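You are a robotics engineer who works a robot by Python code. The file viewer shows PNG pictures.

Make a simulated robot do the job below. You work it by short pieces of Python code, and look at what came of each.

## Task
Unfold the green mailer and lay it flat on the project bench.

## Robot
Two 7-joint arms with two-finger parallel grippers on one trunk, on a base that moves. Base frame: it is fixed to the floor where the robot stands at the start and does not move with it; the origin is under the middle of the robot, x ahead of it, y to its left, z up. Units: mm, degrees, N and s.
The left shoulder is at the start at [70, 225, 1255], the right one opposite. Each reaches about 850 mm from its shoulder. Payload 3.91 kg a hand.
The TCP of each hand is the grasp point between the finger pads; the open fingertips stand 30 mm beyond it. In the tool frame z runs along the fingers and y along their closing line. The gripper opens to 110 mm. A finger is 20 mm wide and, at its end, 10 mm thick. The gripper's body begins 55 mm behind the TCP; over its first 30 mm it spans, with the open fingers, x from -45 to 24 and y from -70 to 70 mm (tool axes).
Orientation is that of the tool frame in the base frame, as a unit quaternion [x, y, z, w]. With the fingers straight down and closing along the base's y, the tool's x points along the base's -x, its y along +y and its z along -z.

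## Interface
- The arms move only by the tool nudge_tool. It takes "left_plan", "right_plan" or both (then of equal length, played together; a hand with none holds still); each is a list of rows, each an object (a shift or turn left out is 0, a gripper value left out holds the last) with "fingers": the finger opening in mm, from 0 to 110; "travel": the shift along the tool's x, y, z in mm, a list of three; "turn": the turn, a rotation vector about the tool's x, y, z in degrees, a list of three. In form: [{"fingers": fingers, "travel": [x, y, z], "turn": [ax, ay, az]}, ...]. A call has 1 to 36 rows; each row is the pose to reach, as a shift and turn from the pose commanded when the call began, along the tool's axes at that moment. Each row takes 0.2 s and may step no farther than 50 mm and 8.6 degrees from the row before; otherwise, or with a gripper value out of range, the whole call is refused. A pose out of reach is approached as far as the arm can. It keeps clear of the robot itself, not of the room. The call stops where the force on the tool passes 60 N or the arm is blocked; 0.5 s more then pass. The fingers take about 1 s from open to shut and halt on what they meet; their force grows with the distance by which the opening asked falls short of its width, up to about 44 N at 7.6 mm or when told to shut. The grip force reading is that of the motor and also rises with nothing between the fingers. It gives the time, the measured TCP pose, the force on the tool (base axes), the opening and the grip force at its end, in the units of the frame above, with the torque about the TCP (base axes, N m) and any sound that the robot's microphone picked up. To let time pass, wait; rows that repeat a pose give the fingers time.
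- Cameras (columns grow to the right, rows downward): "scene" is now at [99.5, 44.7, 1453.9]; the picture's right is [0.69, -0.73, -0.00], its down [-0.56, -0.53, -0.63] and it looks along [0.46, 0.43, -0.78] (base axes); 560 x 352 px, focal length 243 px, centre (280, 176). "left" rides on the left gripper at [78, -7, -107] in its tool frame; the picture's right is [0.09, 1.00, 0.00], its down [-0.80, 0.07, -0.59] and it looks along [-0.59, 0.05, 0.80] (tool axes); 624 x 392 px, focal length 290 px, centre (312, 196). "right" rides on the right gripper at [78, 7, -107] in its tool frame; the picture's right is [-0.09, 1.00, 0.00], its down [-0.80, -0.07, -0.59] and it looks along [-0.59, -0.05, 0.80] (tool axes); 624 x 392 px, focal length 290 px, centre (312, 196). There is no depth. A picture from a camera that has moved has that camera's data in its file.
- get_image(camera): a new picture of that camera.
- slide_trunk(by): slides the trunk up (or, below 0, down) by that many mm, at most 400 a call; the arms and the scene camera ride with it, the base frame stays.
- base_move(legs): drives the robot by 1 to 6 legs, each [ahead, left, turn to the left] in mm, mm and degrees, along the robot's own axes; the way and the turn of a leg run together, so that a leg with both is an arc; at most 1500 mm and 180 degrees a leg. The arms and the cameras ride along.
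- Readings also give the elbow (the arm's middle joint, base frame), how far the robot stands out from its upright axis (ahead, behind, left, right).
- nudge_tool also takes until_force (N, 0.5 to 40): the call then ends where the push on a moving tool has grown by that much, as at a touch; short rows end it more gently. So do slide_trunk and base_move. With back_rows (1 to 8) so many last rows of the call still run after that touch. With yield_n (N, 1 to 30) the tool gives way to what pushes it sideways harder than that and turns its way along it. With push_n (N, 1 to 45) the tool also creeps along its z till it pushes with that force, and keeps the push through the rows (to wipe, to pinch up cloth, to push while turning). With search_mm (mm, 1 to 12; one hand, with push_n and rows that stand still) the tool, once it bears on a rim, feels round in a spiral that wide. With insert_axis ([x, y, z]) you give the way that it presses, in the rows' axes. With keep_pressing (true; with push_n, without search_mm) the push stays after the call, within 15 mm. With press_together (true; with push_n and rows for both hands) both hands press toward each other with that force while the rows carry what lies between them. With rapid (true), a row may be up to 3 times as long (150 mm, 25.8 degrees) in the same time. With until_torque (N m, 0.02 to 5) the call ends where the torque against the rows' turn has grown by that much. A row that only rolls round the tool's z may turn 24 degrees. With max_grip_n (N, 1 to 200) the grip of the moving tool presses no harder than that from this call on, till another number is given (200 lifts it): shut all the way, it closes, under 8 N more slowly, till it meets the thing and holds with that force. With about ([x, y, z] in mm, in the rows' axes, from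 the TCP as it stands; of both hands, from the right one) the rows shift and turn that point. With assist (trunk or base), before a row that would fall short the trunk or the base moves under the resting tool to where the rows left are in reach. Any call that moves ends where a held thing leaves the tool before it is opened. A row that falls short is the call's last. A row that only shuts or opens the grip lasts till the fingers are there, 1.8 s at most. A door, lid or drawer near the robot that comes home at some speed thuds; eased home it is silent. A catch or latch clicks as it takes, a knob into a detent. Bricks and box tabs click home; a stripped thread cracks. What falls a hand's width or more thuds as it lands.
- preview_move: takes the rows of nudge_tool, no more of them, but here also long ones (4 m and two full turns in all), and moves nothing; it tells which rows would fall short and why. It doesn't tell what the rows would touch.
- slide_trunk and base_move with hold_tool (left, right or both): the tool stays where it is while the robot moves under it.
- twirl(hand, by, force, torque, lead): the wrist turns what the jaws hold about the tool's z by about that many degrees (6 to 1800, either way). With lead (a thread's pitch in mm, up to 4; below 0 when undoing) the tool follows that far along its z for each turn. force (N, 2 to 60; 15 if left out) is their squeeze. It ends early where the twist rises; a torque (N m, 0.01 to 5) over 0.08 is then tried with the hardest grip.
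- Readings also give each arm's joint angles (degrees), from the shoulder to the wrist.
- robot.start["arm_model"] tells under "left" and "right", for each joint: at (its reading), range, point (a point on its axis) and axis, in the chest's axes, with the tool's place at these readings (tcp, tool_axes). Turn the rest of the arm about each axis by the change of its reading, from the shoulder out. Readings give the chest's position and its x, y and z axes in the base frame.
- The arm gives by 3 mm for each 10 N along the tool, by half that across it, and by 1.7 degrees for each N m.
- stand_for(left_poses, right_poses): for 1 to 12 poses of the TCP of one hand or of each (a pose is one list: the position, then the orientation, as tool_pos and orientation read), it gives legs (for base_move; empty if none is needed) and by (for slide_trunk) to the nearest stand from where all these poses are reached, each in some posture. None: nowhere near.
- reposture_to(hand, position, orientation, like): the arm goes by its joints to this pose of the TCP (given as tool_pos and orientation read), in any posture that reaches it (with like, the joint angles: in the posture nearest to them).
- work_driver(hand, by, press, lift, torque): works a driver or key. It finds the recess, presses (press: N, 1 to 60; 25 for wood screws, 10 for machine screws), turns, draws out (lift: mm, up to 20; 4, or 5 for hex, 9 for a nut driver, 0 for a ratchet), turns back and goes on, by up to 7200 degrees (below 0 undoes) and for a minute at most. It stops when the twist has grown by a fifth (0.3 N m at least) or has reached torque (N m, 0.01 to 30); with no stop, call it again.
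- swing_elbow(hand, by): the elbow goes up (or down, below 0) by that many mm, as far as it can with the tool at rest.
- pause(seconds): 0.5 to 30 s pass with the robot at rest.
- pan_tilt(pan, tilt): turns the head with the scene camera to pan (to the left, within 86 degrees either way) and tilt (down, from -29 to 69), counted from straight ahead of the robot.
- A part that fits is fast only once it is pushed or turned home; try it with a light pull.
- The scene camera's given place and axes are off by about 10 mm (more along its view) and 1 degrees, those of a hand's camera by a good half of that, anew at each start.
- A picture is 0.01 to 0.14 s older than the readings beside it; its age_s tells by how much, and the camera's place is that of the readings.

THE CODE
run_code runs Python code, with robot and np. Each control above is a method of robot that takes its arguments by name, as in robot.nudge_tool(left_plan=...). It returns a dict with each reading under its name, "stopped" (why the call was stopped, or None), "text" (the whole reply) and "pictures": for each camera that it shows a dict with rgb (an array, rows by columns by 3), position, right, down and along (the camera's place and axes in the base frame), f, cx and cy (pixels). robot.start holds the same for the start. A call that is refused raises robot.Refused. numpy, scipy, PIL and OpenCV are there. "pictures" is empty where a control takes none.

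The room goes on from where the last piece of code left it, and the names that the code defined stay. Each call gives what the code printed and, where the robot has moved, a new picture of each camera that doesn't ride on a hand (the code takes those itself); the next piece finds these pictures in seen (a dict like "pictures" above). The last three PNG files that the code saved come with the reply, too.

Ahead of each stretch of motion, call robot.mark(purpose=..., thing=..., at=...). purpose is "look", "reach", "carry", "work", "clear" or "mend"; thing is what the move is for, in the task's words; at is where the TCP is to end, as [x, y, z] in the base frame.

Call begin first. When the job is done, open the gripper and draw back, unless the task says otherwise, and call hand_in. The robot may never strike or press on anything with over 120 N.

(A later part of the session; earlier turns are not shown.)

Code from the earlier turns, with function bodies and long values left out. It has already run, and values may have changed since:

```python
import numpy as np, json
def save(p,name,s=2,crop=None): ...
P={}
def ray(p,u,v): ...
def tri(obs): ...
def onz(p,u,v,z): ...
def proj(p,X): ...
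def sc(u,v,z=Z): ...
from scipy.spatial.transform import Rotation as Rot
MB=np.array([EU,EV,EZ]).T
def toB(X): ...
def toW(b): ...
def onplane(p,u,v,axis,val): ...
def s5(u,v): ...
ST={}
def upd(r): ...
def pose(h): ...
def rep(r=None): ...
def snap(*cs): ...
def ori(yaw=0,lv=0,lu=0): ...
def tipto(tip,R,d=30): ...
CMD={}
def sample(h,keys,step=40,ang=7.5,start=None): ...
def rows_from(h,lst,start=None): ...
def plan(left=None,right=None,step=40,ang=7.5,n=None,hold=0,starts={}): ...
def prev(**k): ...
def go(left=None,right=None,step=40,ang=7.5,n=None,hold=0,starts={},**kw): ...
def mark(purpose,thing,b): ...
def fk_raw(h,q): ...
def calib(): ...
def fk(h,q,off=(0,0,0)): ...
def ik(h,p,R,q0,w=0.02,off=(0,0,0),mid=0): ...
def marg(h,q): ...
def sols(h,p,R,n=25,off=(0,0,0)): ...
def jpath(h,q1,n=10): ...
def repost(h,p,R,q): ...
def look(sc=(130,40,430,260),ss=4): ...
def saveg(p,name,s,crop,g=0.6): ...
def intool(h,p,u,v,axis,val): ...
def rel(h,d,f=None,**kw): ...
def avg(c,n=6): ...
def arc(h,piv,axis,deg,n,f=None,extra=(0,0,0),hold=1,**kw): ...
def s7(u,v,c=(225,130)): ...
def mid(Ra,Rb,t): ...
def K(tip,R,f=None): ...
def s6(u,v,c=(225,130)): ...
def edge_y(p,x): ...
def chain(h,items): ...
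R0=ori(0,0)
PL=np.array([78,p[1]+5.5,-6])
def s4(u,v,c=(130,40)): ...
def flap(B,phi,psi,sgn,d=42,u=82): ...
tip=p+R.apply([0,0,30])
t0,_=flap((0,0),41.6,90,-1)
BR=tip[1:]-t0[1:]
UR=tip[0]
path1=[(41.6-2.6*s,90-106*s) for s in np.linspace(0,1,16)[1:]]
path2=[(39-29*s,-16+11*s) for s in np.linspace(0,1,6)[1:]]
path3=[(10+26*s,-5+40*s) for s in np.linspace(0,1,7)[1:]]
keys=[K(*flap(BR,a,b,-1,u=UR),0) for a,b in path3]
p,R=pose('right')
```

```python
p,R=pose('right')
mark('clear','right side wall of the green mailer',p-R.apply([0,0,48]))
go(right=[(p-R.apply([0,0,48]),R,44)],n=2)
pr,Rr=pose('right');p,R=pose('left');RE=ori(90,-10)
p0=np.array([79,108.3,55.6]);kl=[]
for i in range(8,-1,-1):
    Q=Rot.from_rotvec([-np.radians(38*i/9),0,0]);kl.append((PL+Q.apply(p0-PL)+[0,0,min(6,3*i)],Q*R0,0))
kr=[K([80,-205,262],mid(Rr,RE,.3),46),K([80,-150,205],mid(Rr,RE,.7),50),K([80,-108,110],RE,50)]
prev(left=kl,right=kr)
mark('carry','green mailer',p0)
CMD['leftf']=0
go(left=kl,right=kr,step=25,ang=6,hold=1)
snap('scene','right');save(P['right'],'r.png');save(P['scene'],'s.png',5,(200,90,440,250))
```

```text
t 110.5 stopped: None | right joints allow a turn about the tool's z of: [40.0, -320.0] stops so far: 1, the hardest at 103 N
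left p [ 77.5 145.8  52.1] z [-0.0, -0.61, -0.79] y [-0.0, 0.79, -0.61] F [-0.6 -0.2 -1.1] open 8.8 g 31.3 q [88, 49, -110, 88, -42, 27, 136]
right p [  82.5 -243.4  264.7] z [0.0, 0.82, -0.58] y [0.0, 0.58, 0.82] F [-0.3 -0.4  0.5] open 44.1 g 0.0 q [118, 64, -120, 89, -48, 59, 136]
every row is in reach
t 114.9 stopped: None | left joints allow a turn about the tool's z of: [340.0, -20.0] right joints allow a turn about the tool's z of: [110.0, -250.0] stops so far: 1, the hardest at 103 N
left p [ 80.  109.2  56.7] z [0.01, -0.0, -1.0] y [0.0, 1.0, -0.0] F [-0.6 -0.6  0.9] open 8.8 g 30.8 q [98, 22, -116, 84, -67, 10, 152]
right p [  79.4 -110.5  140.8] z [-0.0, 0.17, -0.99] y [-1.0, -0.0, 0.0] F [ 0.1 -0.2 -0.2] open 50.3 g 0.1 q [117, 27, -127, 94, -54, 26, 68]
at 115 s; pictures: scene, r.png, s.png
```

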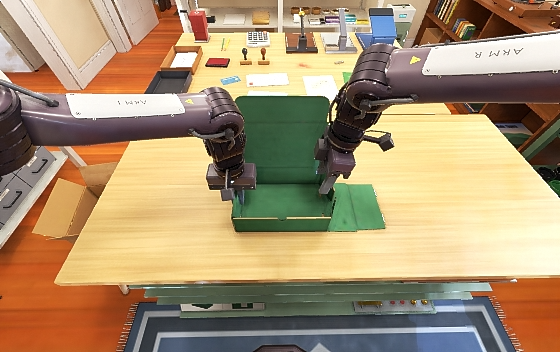

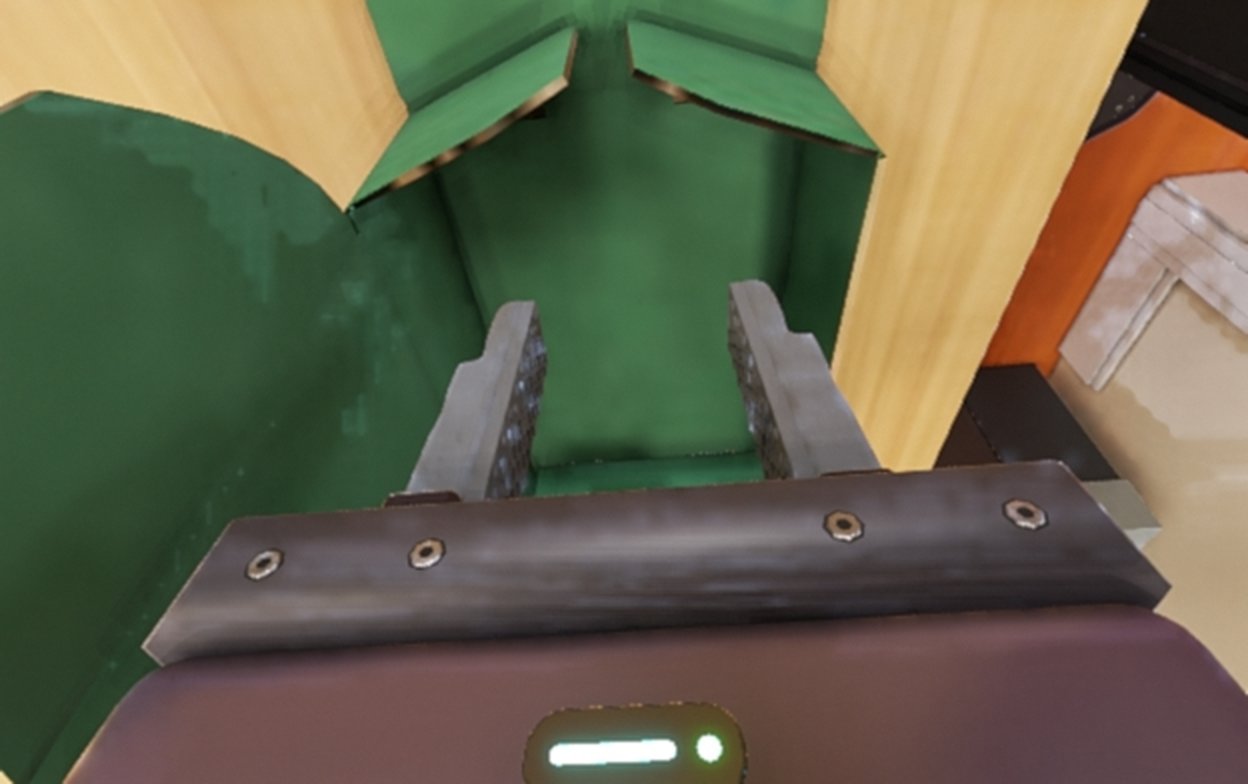

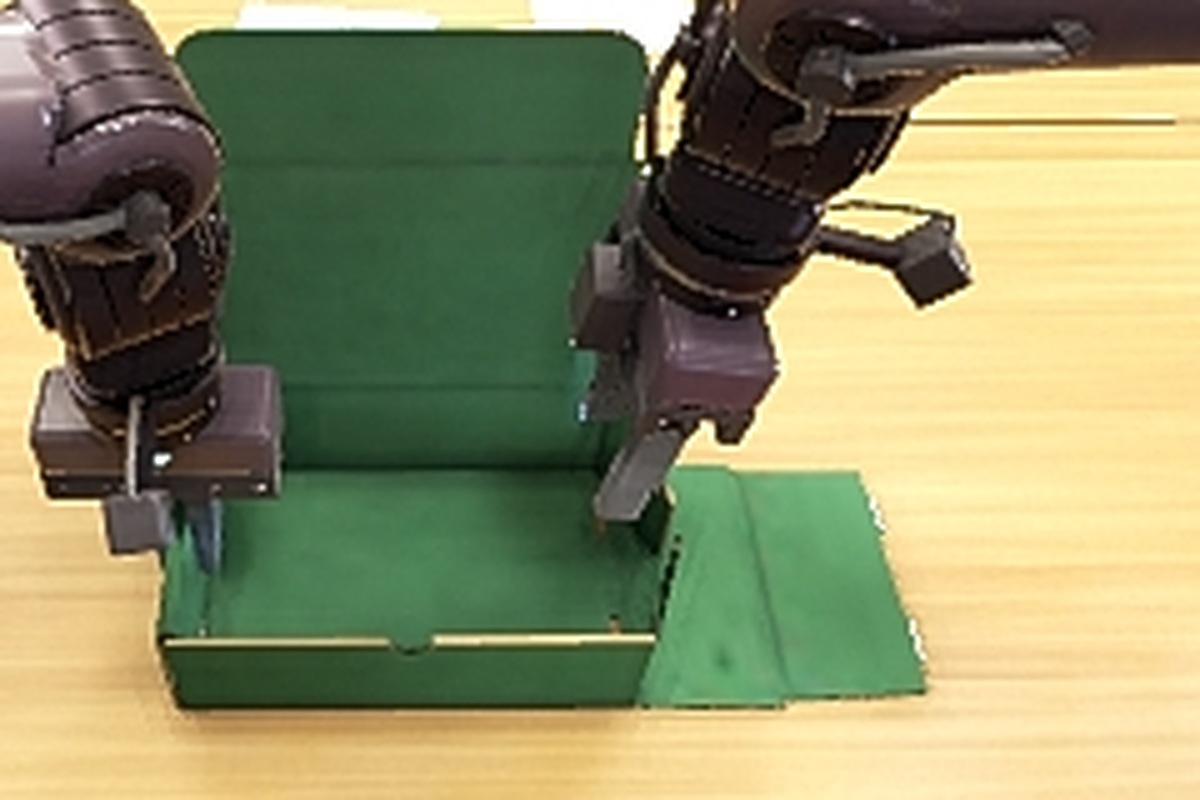

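```python
R_=P['right']
bias=(intool('right',R_,534/2,302/2,0,10)+intool('right',R_,730/2,283/2,0,10))/2;print('bias',bias)
for n,uv,z in [('front root top',(880,156),70),('back root top',(352,207),70),('front root foot',(818,72),0),('back root foot',(408,112),0),('front end foot',(628,22),3),('back end foot',(574,28),3),('front end top',(633,70),52),('back end top',(567,78),52),('dust',(45,92),140)]:
    print(n,onplane(R_,uv[0]/2,uv[1]/2,2,z))
```

```text
bias [10.   2.4 29.8]
front root top [   3.5 -126.5   70. ]
back root top [ 159.7 -125.7   70. ]
front root foot [   3.9 -126.6    0. ]
back root foot [ 159.1 -126.8    0. ]
front end foot [  72.7 -149.8    3. ]
back end foot [  91.4 -149.7    3. ]
front end top [  72.4 -150.    52. ]
back end top [  91.4 -149.6   52. ]
dust [ 159.4 -182.6  140. ]
at 115 s; pictures: none, as the robot has not moved
```

```python
UC=83
keys=[K([UC,-105,45],ori(90,-10),50),K([UC,-112,28],ori(90,-14),56),K([UC,-137,28],ori(90,-25),88),K([UC,-165,28],ori(90,-37),110),K([UC,-180,26],ori(90,-45),110)]
prev(right=keys)
mark('work','right ears of the green mailer',keys[-1][0])
go(right=keys,step=16,ang=5)
snap('scene');save(P['scene'],'s0.png',5,(200,90,440,250))
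keys=[K([51,-180,26],ori(90,-45),110)]
go(right=keys,step=10,hold=1)
snap('scene','right');save(P['right'],'r.png');save(P['scene'],'s.png',5,(200,90,440,250))
```

```text
every row is in reach
t 118.4 stopped: None | right joints allow a turn about the tool's z of: [150.0, -230.0] stops so far: 1, the hardest at 103 N
left p [ 80.  108.7  56.6] z [0.0, -0.0, -1.0] y [0.0, 1.0, -0.0] F [ 0.5  0.2 -0.9] open 8.8 g 31.5 q [98, 22, -116, 84, -67, 10, 152]
right p [  83.4 -203.2   46.8] z [0.0, 0.71, -0.7] y [-1.0, 0.0, -0.0] F [ 0.3 -0.5  0.1] open 109.8 g 0.1 q [91, 53, -121, 83, -31, 41, 43]
t 119.8 stopped: None | right joints allow a turn about the tool's z of: [140.0, -220.0] stops so far: 1, the hardest at 103 N
left p [ 79.8 108.7  56.6] z [0.0, -0.0, -1.0] y [0.0, 1.0, -0.0] F [-0.3  0.5  0.6] open 8.8 g 31.2 q [98, 22, -116, 84, -67, 10, 152]
right p [  50.5 -200.    46.4] z [0.0, 0.71, -0.71] y [-1.0, 0.0, -0.0] F [ 0.5  0.4 -0.6] open 109.9 g 0.0 q [92, 58, -121, 91, -32, 36, 43]
at 120 s; pictures: scene, s0.png, r.png, s.png
```

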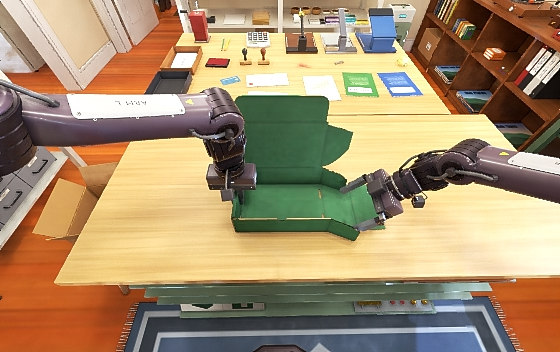

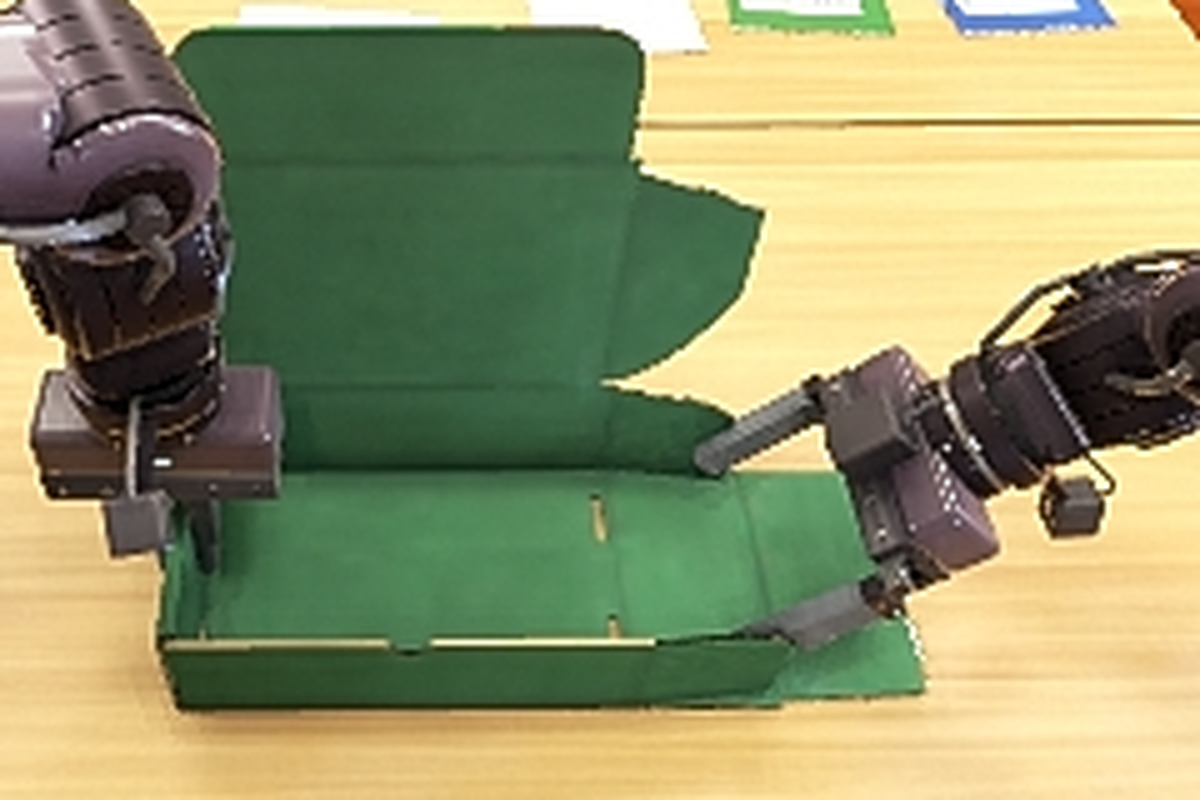

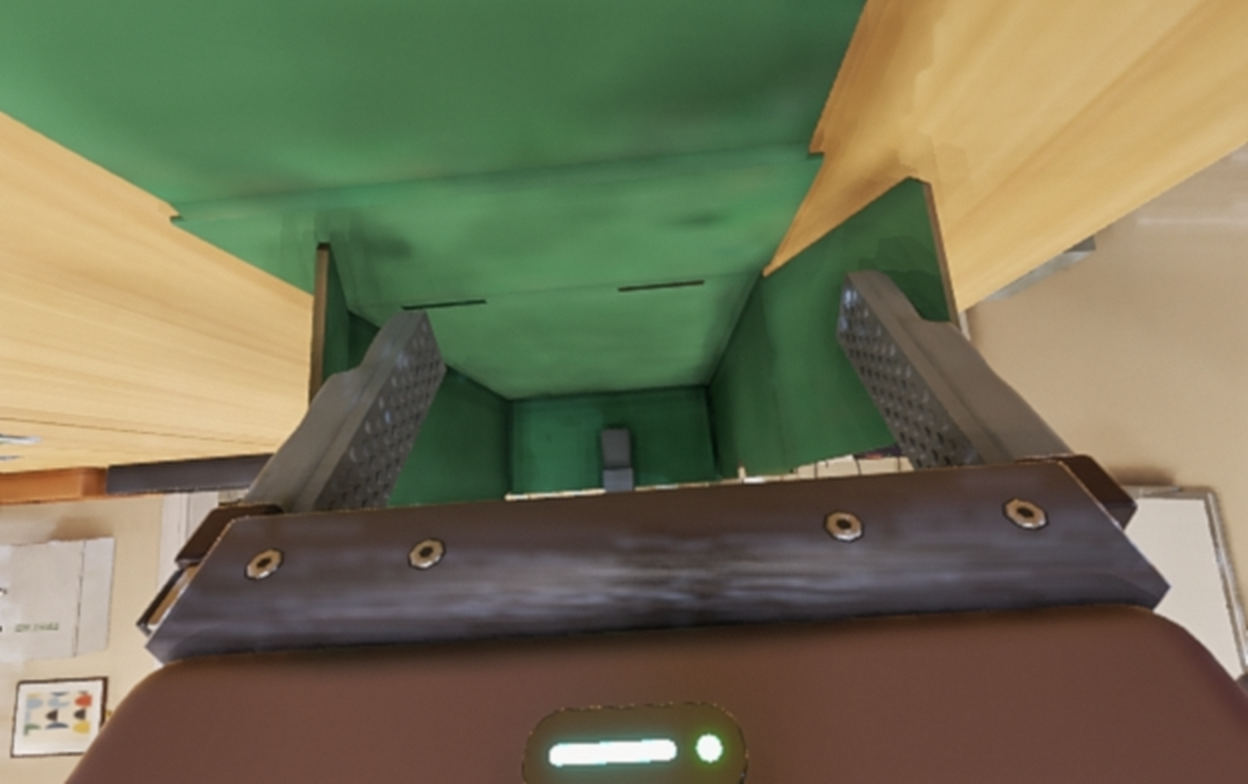

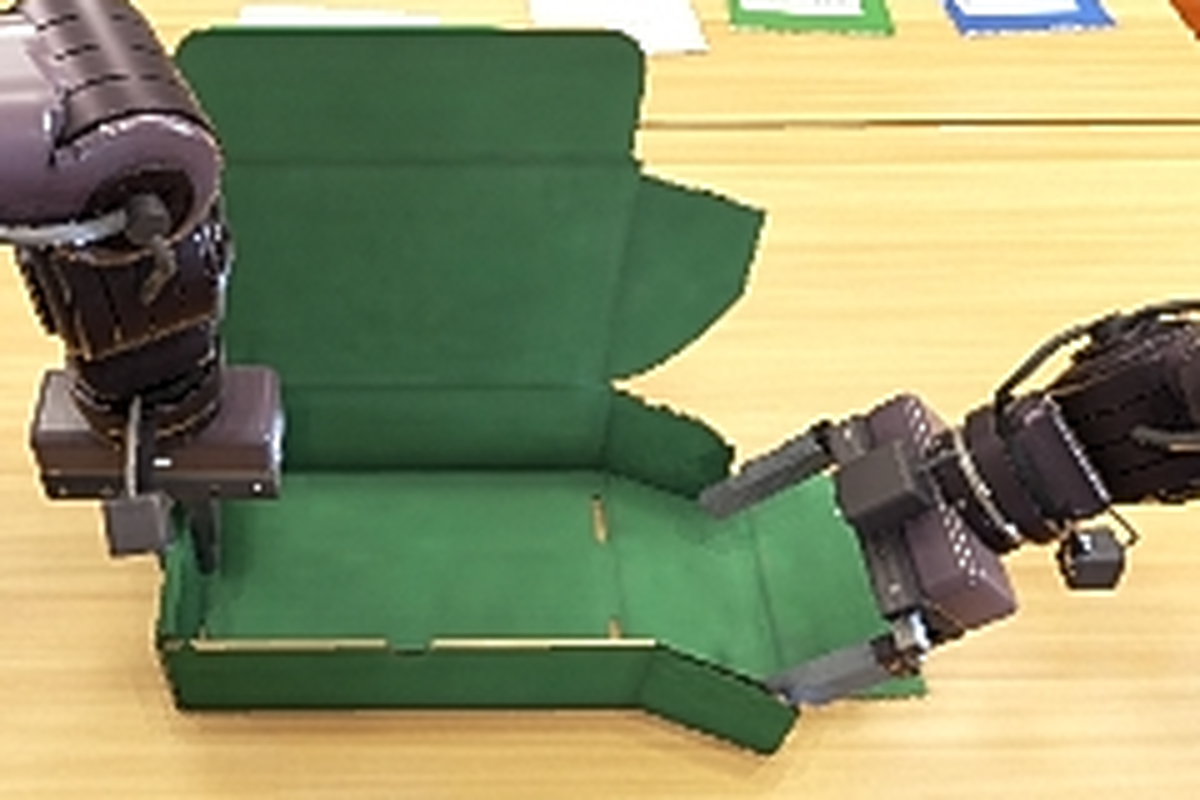

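```python
mark('work','right ears of the green mailer',tipto([116,-180,26],ori(90,-45)))
go(right=[K([116,-180,26],ori(90,-45),110)],step=13,hold=1)
snap('scene','right');save(P['right'],'r0.png');save(P['scene'],'s0.png',5,(200,90,440,250))
R_=P['right']
```

```text
t 121.5 stopped: None | right joints allow a turn about the tool's z of: [160.0, -230.0] stops so far: 1, the hardest at 103 N
left p [ 79.8 108.8  57.2] z [0.0, -0.0, -1.0] y [-0.0, 1.0, -0.0] F [ 0.2 -0.4  4.4] open 8.8 g 31.4 q [98, 22, -116, 84, -67, 10, 152]
right p [ 116.2 -201.4   47.6] z [-0.0, 0.71, -0.71] y [-1.0, -0.0, 0.0] F [0.3 0.5 0. ] open 109.9 g 0.1 q [90, 47, -121, 74, -31, 45, 44]
at 121 s; pictures: scene, r0.png, s0.png
```

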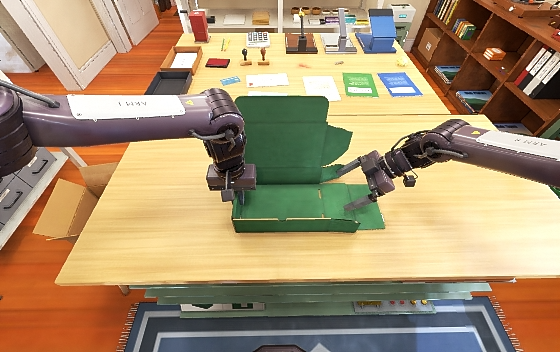

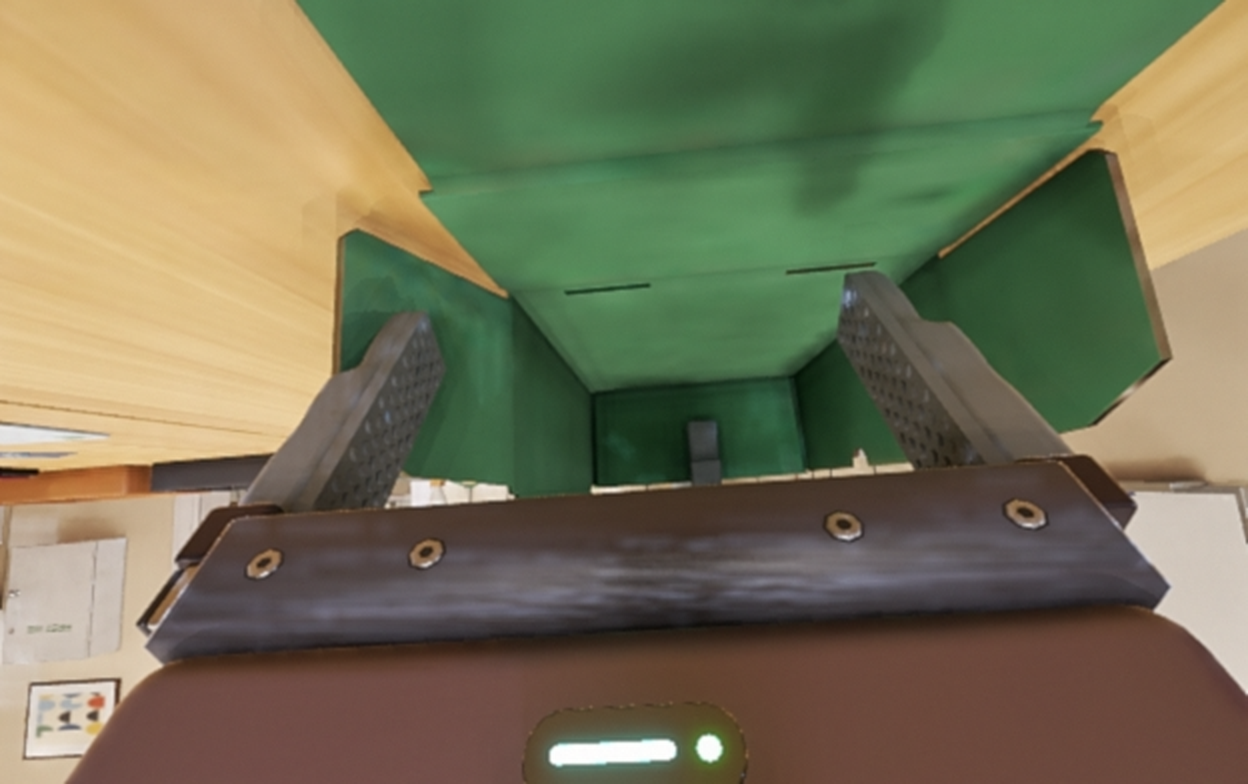

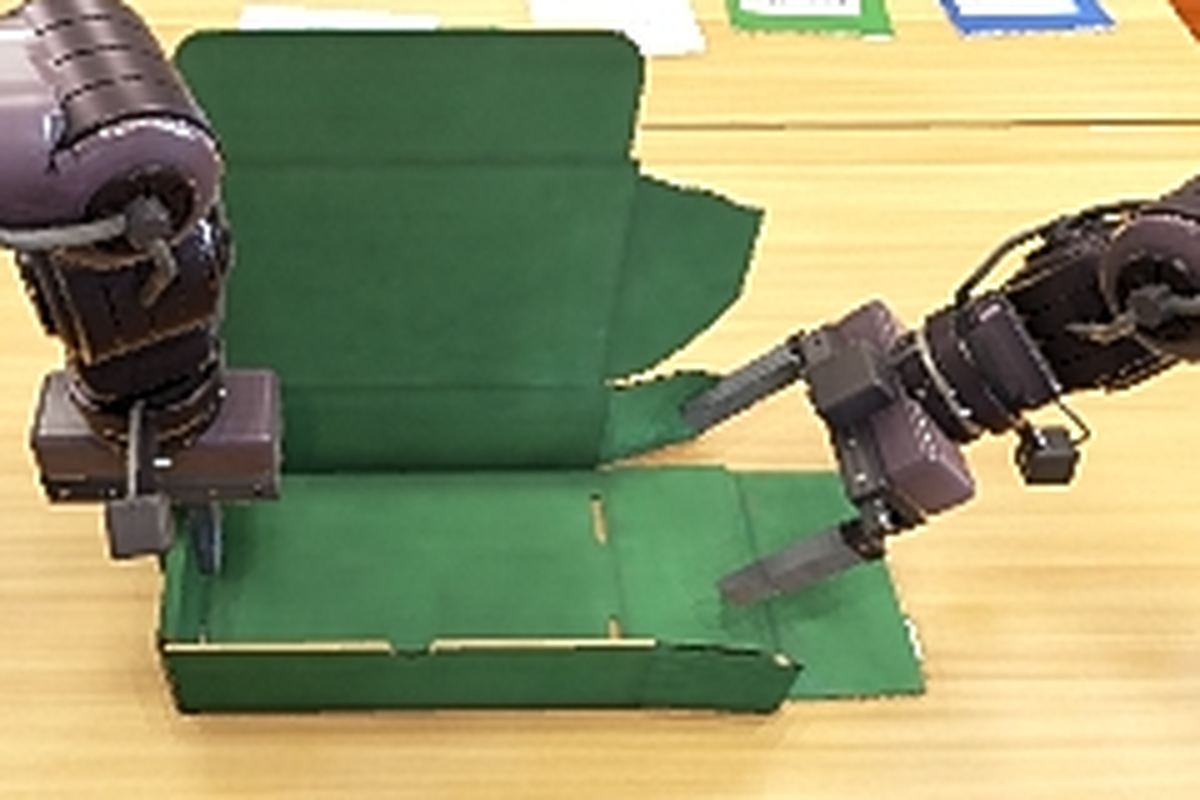

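```python
for n,a,b in [('back',(512,296),(355,230)),('front',(941,256),(1100,149))]:
    A=onplane(R_,a[0]/2,a[1]/2,2,0);B=onplane(R_,b[0]/2,b[1]/2,2,0);print(n,A,B,np.degrees(np.arctan2(B[0]-A[0],A[1]-B[1])))
print([onplane(R_,x/2,y/2,2,-2) for x,y in [(420,194),(1102,123),(510,296),(943,255)]])
```

```text
back [ 157.5 -131.8    0. ] [ 183.1 -193.5    0. ] 22.467085238629235
front [   8.  -136.6    0. ] [   1.9 -200.6    0. ] -5.468002845706259
[array([ 161.1, -204.8,   -2. ]), array([   6.7, -208.2,   -2. ]), array([ 159.7, -126.1,   -2. ]), array([   4.8, -131.8,   -2. ])]
at 121 s; pictures: none, as the robot has not moved
```

```python
RF=ori(90,-15)
CMD['leftf']=20
p,R=pose('left');mark('clear','left side wall of the green mailer',p)
go(left=[(p,R,20)],right=[K([96,-182,36],ori(90,-43),90)],n=3,max_grip_n=200)
kl=[K([80,108.8,50],ori(0,-4),20),K([80,108.9,62.6],ori(0,-12),18)]
kr=[K([84,-178,70],ori(90,-38),64),K([55,-130,112],ori(90,-27),44),K([7,-52,100],RF,34),K([7,-50,86],RF,34)]
prev(left=kl,right=kr)
mark('reach','front wall of the green mailer',kr[-1][0])
go(left=kl,right=kr,step=25,ang=6)
look((180,90,420,250),5)
```

```text
t 123.1 stopped: None | left joints allow a turn about the tool's z of: [340.0, -20.0] right joints allow a turn about the tool's z of: [150.0, -230.0] stops so far: 1, the hardest at 103 N
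left p [ 79.9 109.1  56.8] z [0.0, 0.0, -1.0] y [0.0, 1.0, 0.0] F [ 0.2 -0.5 -0.8] open 20.1 g 0.0 q [98, 22, -116, 84, -67, 10, 152]
right p [  96.2 -201.2   57.5] z [-0.0, 0.69, -0.73] y [-1.0, 0.0, 0.0] F [0.1 0.6 0. ] open 89.8 g 0.1 q [93, 51, -121, 82, -33, 41, 44]
every row is in reach
t 126.1 stopped: None | left joints allow a turn about the tool's z of: [340.0, -20.0] right joints allow a turn about the tool's z of: [100.0, -260.0] stops so far: 1, the hardest at 103 N
left p [ 80.5 103.9  93.1] z [-0.01, 0.2, -0.98] y [-0.0, 0.98, 0.2] F [ 0.   0.1 -0.1] open 17.9 g 0.1 q [103, 11, -119, 79, -78, 13, 156]
right p [  7.3 -57.8 113.2] z [0.0, 0.25, -0.97] y [-1.0, 0.0, -0.0] F [-0.2 -0.  -0.4] open 34.6 g 0.0 q [108, 32, -117, 108, -54, 12, 77]
at 126 s; pictures: scene, s.png, l.png, r.png
```

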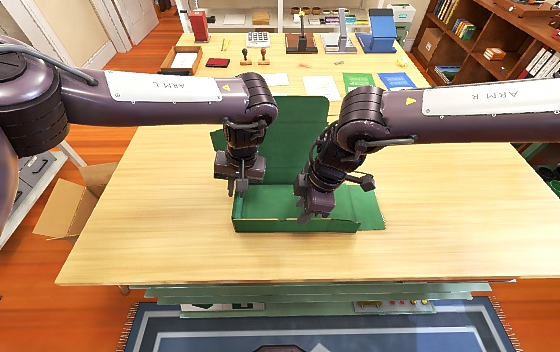

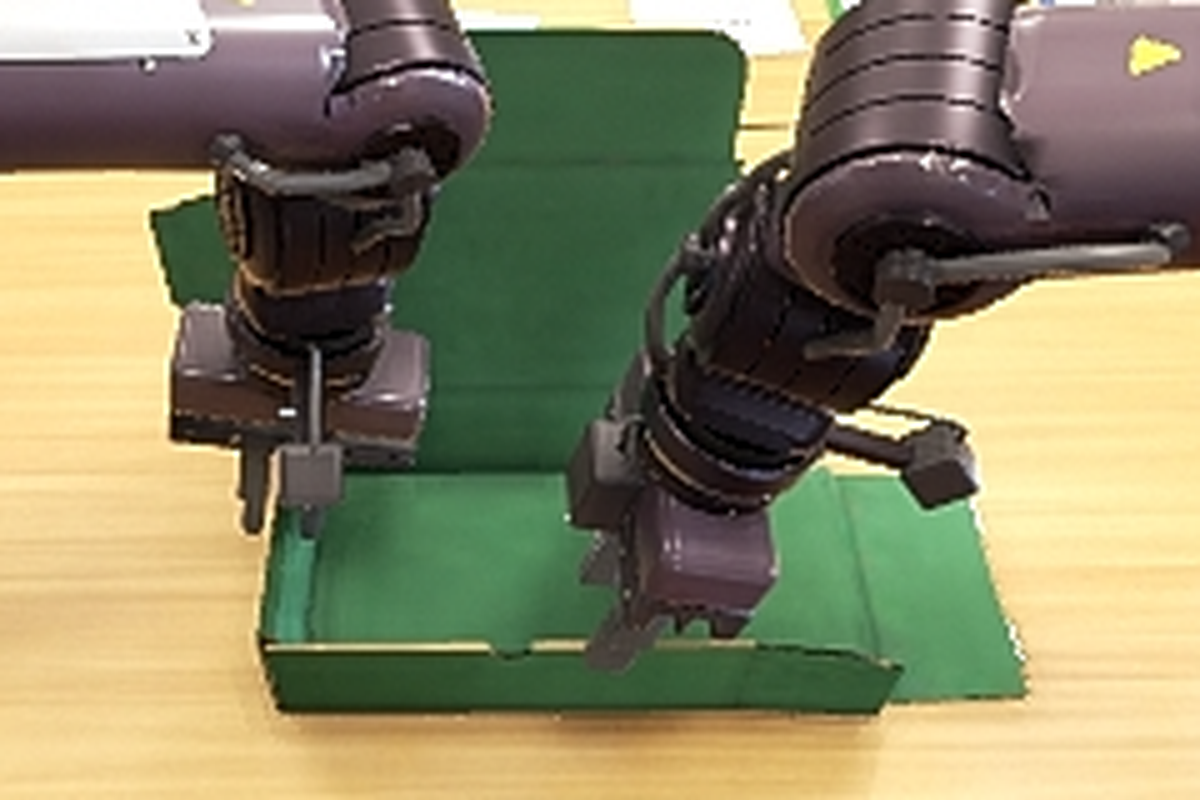

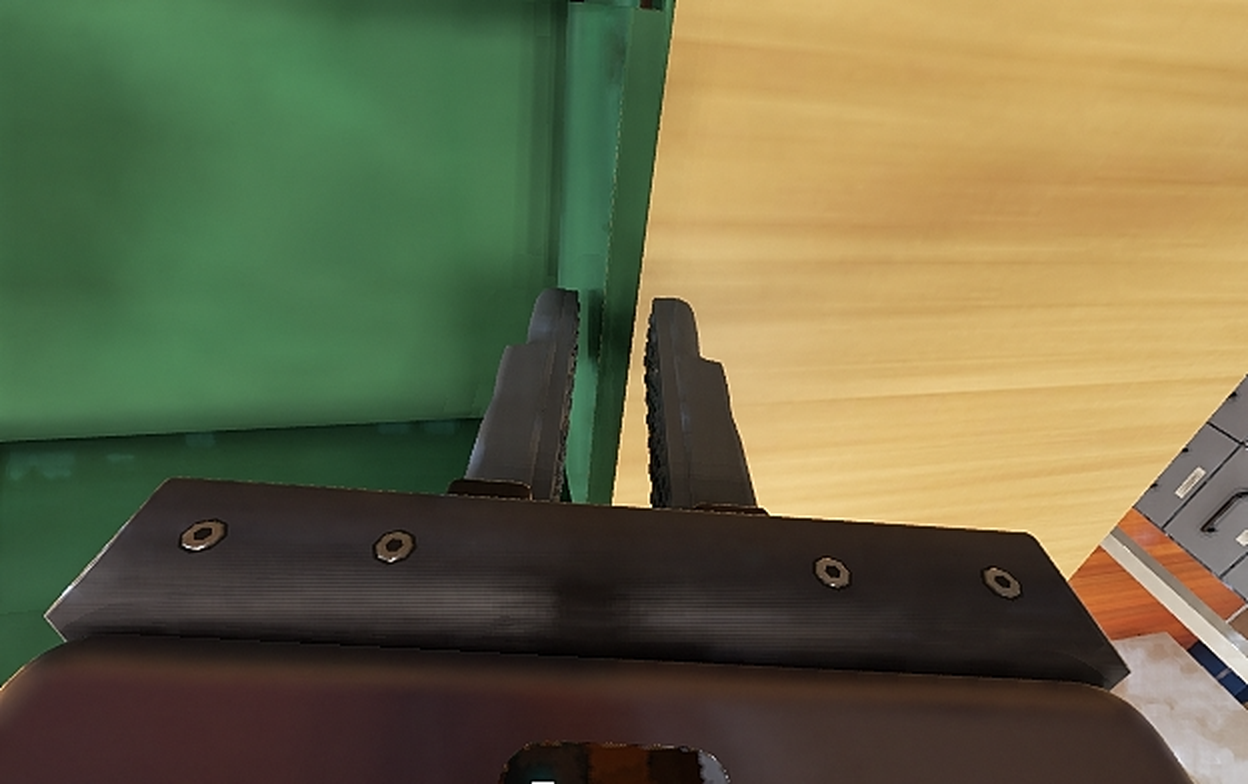

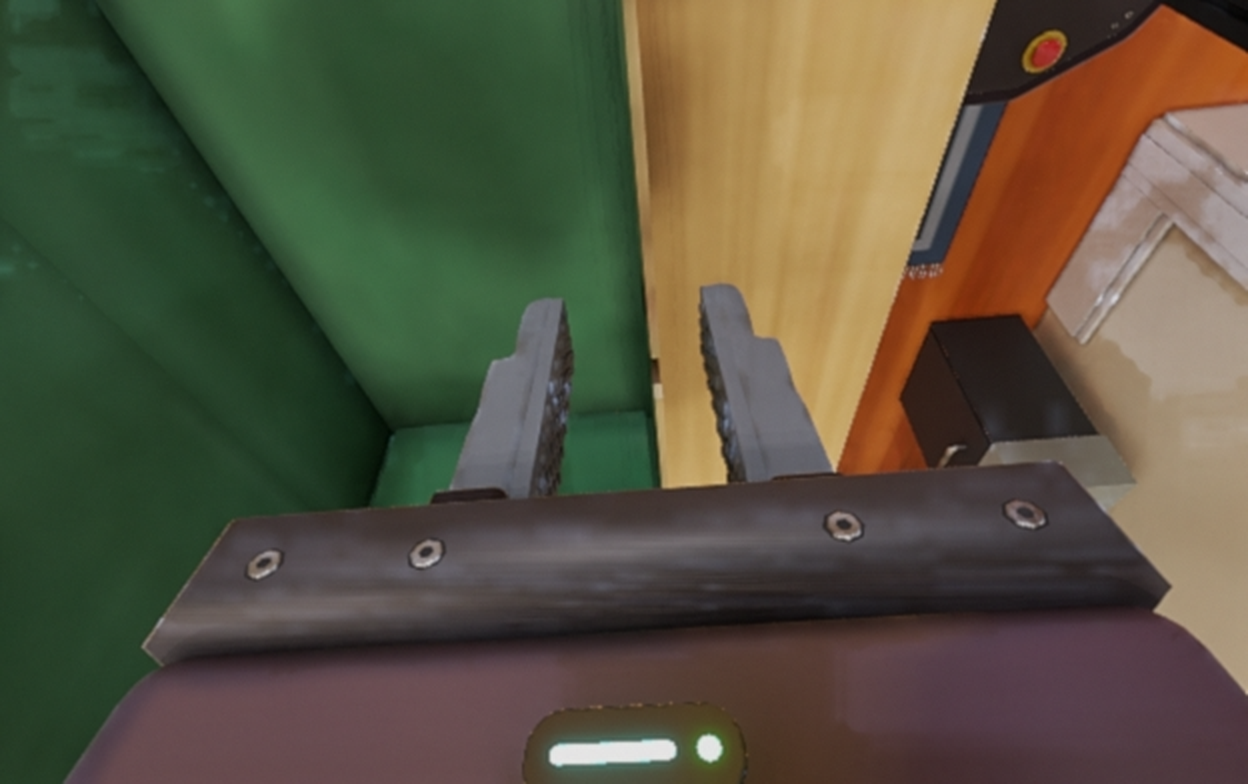

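```python
R_=P['right']
w=[onplane(R_,x/2,y/2,2,69) for x,y in[(629,10),(643,200),(651,310),(660,470)]];print(w)
UF=w[2][0]+2.2;print(UF)
mark('reach','front wall of the green mailer',tipto([UF,-50,34],RF))
go(right=[K([UF,-50,72],RF,28),K([UF,-50,34],RF,14)],left=[K([80,109.6,62.8],ori(0,-12),16)],step=18)
pl,Rl=pose('left');pr,Rr=pose('right')
go(left=[(pl,Rl,0)],right=[(pr,Rr,0)],n=1,hold=2)
snap('left');save(P['left'],'l.png')
```

```text
[array([  -0.6, -119.2,   69. ]), array([ -0.9, -77.4,  69. ]), array([ -1. , -39.9,  69. ]), array([-0.3, 52.2, 69. ])]
1.1783106646625554
t 127.3 stopped: None | left joints allow a turn about the tool's z of: [340.0, -20.0] right joints allow a turn about the tool's z of: [100.0, -260.0] stops so far: 1, the hardest at 103 N
left p [ 79.5 102.5  89.3] z [0.0, 0.21, -0.98] y [0.0, 0.98, 0.21] F [0.2 0.2 0.5] open 16.0 g 0.1 q [103, 10, -119, 79, -78, 12, 156]
right p [ -0.7 -58.6  64.6] z [-0.0, 0.26, -0.97] y [-1.0, 0.0, 0.0] F [ 0.5 -0.5 -0.6] open 13.7 g 0.0 q [103, 31, -121, 106, -50, 8, 75]
t 128.5 stopped: None | left joints allow a turn about the tool's z of: [340.0, -20.0] right joints allow a turn about the tool's z of: [100.0, -260.0] stops so far: 1, the hardest at 103 N
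left p [ 79.2 102.8  89.5] z [-0.0, 0.21, -0.98] y [0.01, 0.98, 0.21] F [-1.8 -0.2  1.1] open 10.0 g 43.8 q [103, 11, -119, 79, -78, 12, 155]
right p [  2.3 -59.2  63.2] z [0.01, 0.26, -0.97] y [-1.0, 0.0, -0.01] F [1.8 0.5 0.7] open 2.4 g 44.1 q [103, 31, -121, 106, -49, 8, 75]
at 129 s; pictures: scene, l.png
```

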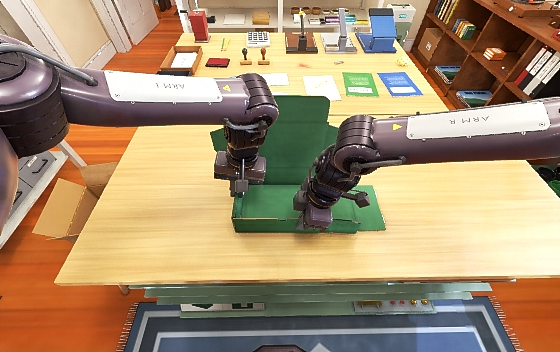

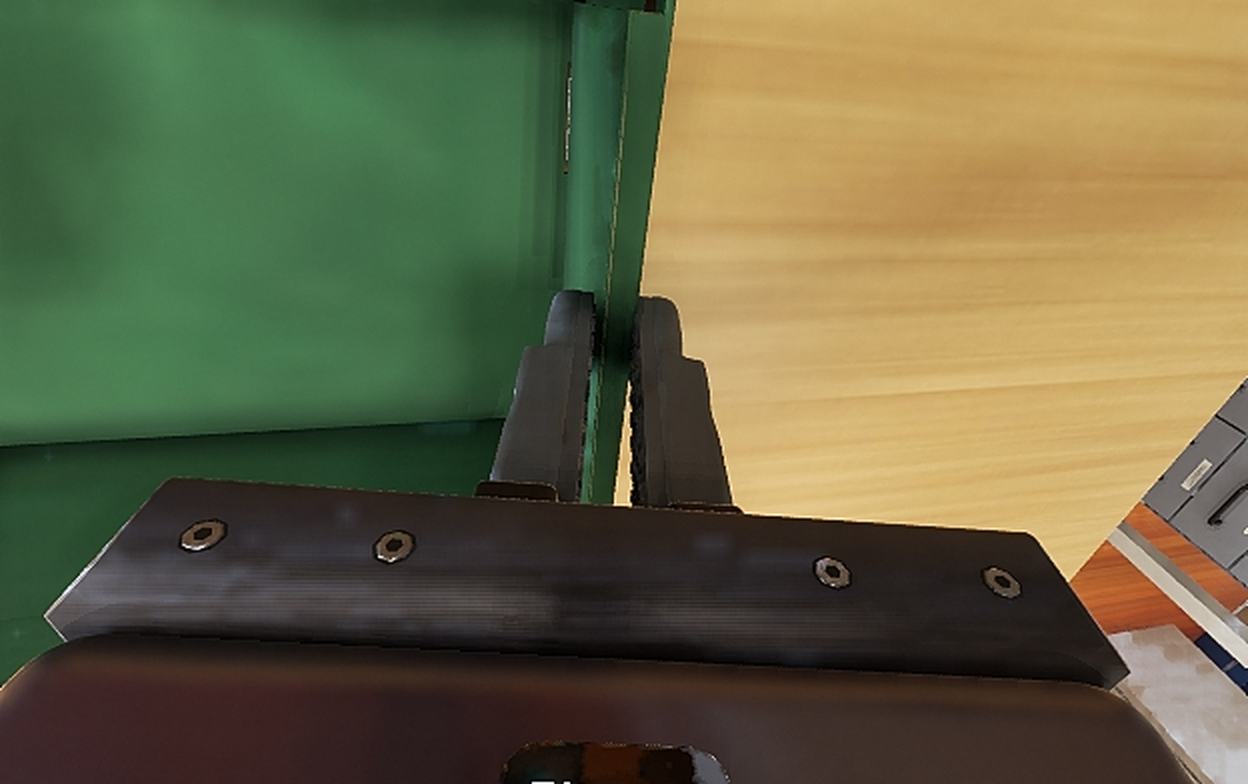

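```python
def rollkeys(h,stages,sgn,f=0):
    p,R=pose(h);keys=[]
    for deg,n,piv,extra in stages:
        PV=p+R.apply(piv);p0,R0_=p,R
        for i in range(1,n+1):
            Q=Rot.from_rotvec([-sgn*np.radians(deg*i/n),0,0]);p=PV+Q.apply(p0-PV)+np.array(extra)*i/n;R=Q*R0_;keys.append((p,R,f))
    return keys
keys=rollkeys('left',[(13,5,[0,4.7,23],(0,0,0)),(17,6,[0,4.4,28],(0,0,0))],1)
mark('work','left side wall of the green mailer',keys[-1][0])
go(left=keys,n=11,hold=1)
snap('scene','left');save(P['left'],'l.png');save(P['scene'],'s.png',6,(170,120,370,260));print(MB.T@np.array(ST['left_moment'])*1000)
```

```text
t 131.1 stopped: None | left joints allow a turn about the tool's z of: [330.0, -30.0] stops so far: 1, the hardest at 103 N
left p [ 78.  117.3  91.8] z [0.0, -0.29, -0.96] y [0.01, 0.96, -0.29] F [-2.3 -0.4  2.5] open 9.7 g 43.9 q [101, 36, -114, 92, -57, 17, 148]
right p [  0.7 -59.4  64.2] z [0.01, 0.26, -0.97] y [-1.0, 0.01, -0.01] F [2.3 1.3 1.6] open 2.4 g 44.1 q [103, 31, -120, 107, -50, 8, 76]
[ 311.8  241.  -230. ]
at 131 s; pictures: scene, l.png, s.png
```

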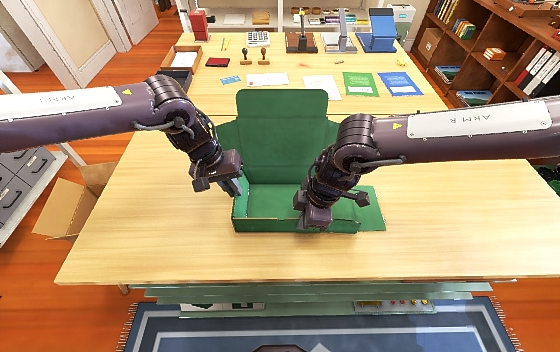

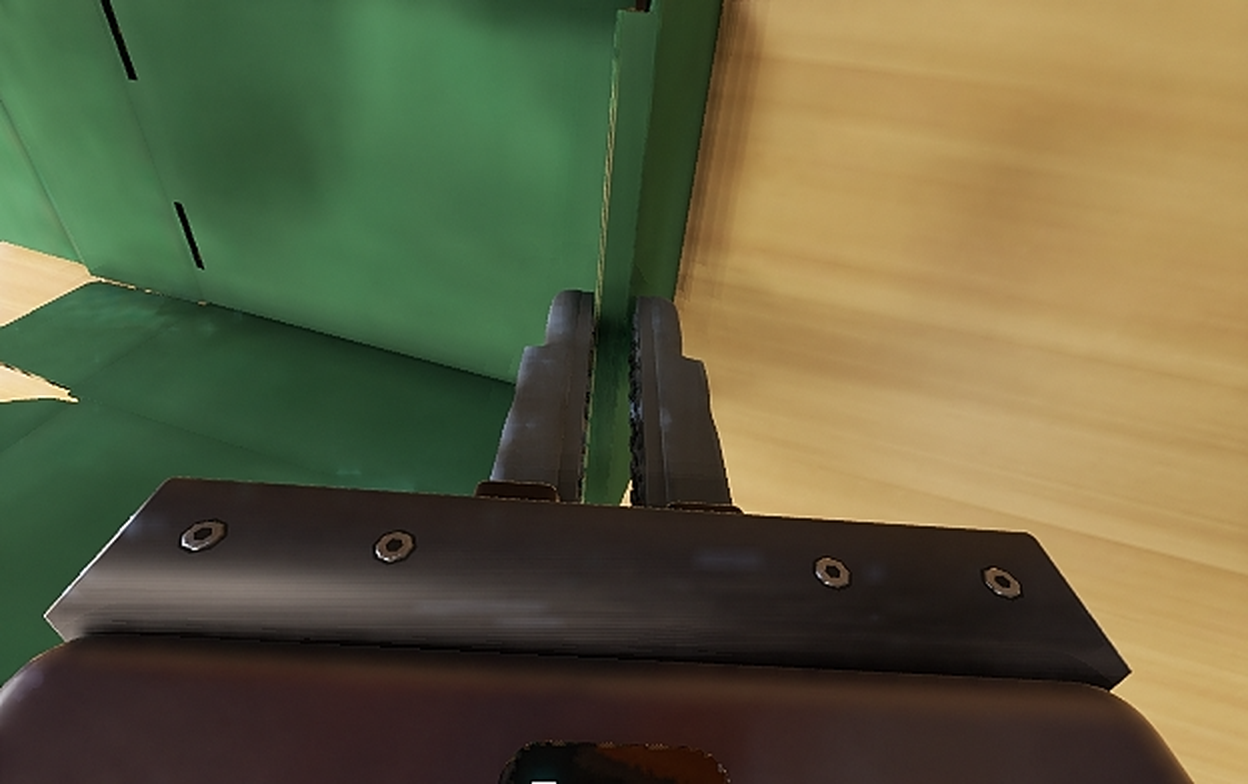

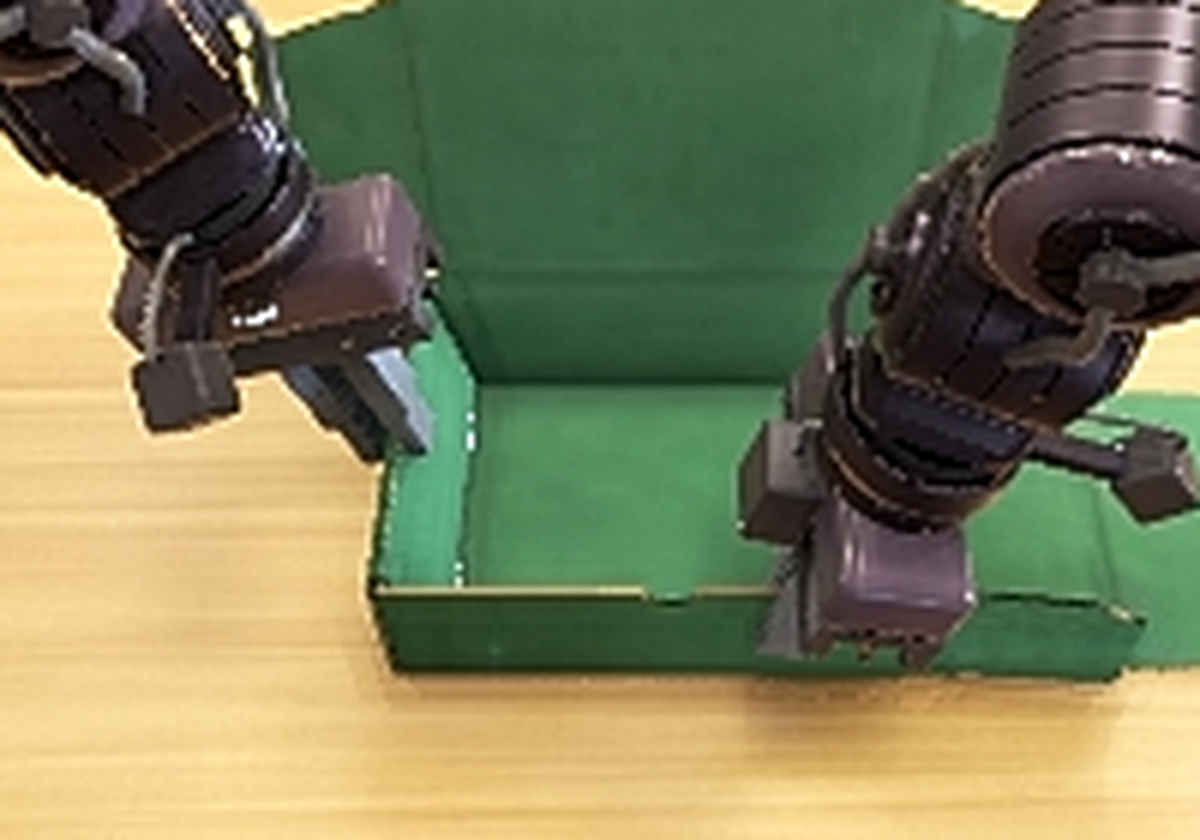

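```python
keys=rollkeys('left',[(20,6,[0,4.4,28],(0,3,1.5)),(14,4,[0,0,28],(0,2,1))],1)
mark('work','left side wall of the green mailer',keys[-1][0])
go(left=keys,n=10,hold=0)
snap('scene','left');save(P['left'],'l.png');save(P['scene'],'s.png',6,(170,120,370,260));print(MB.T@np.array(ST['left_moment'])*1000)
```

```text
t 133.7 stopped: None | left joints allow a turn about the tool's z of: [330.0, -40.0] stops so far: 1, the hardest at 103 N
left p [ 77.2 134.9  86.4] z [-0.0, -0.79, -0.62] y [0.01, 0.62, -0.79] F [-2.9 -3.5  0.6] open 9.6 g 43.5 q [84, 53, -106, 89, -35, 37, 136]
right p [ -0.2 -58.1  65. ] z [0.01, 0.26, -0.97] y [-1.0, 0.0, -0.01] F [3.1 4.  0.5] open 2.4 g 44.1 q [103, 31, -120, 107, -50, 8, 76]
[ 48.7  58.5 -20. ]
at 134 s; pictures: scene, l.png, s.png
```

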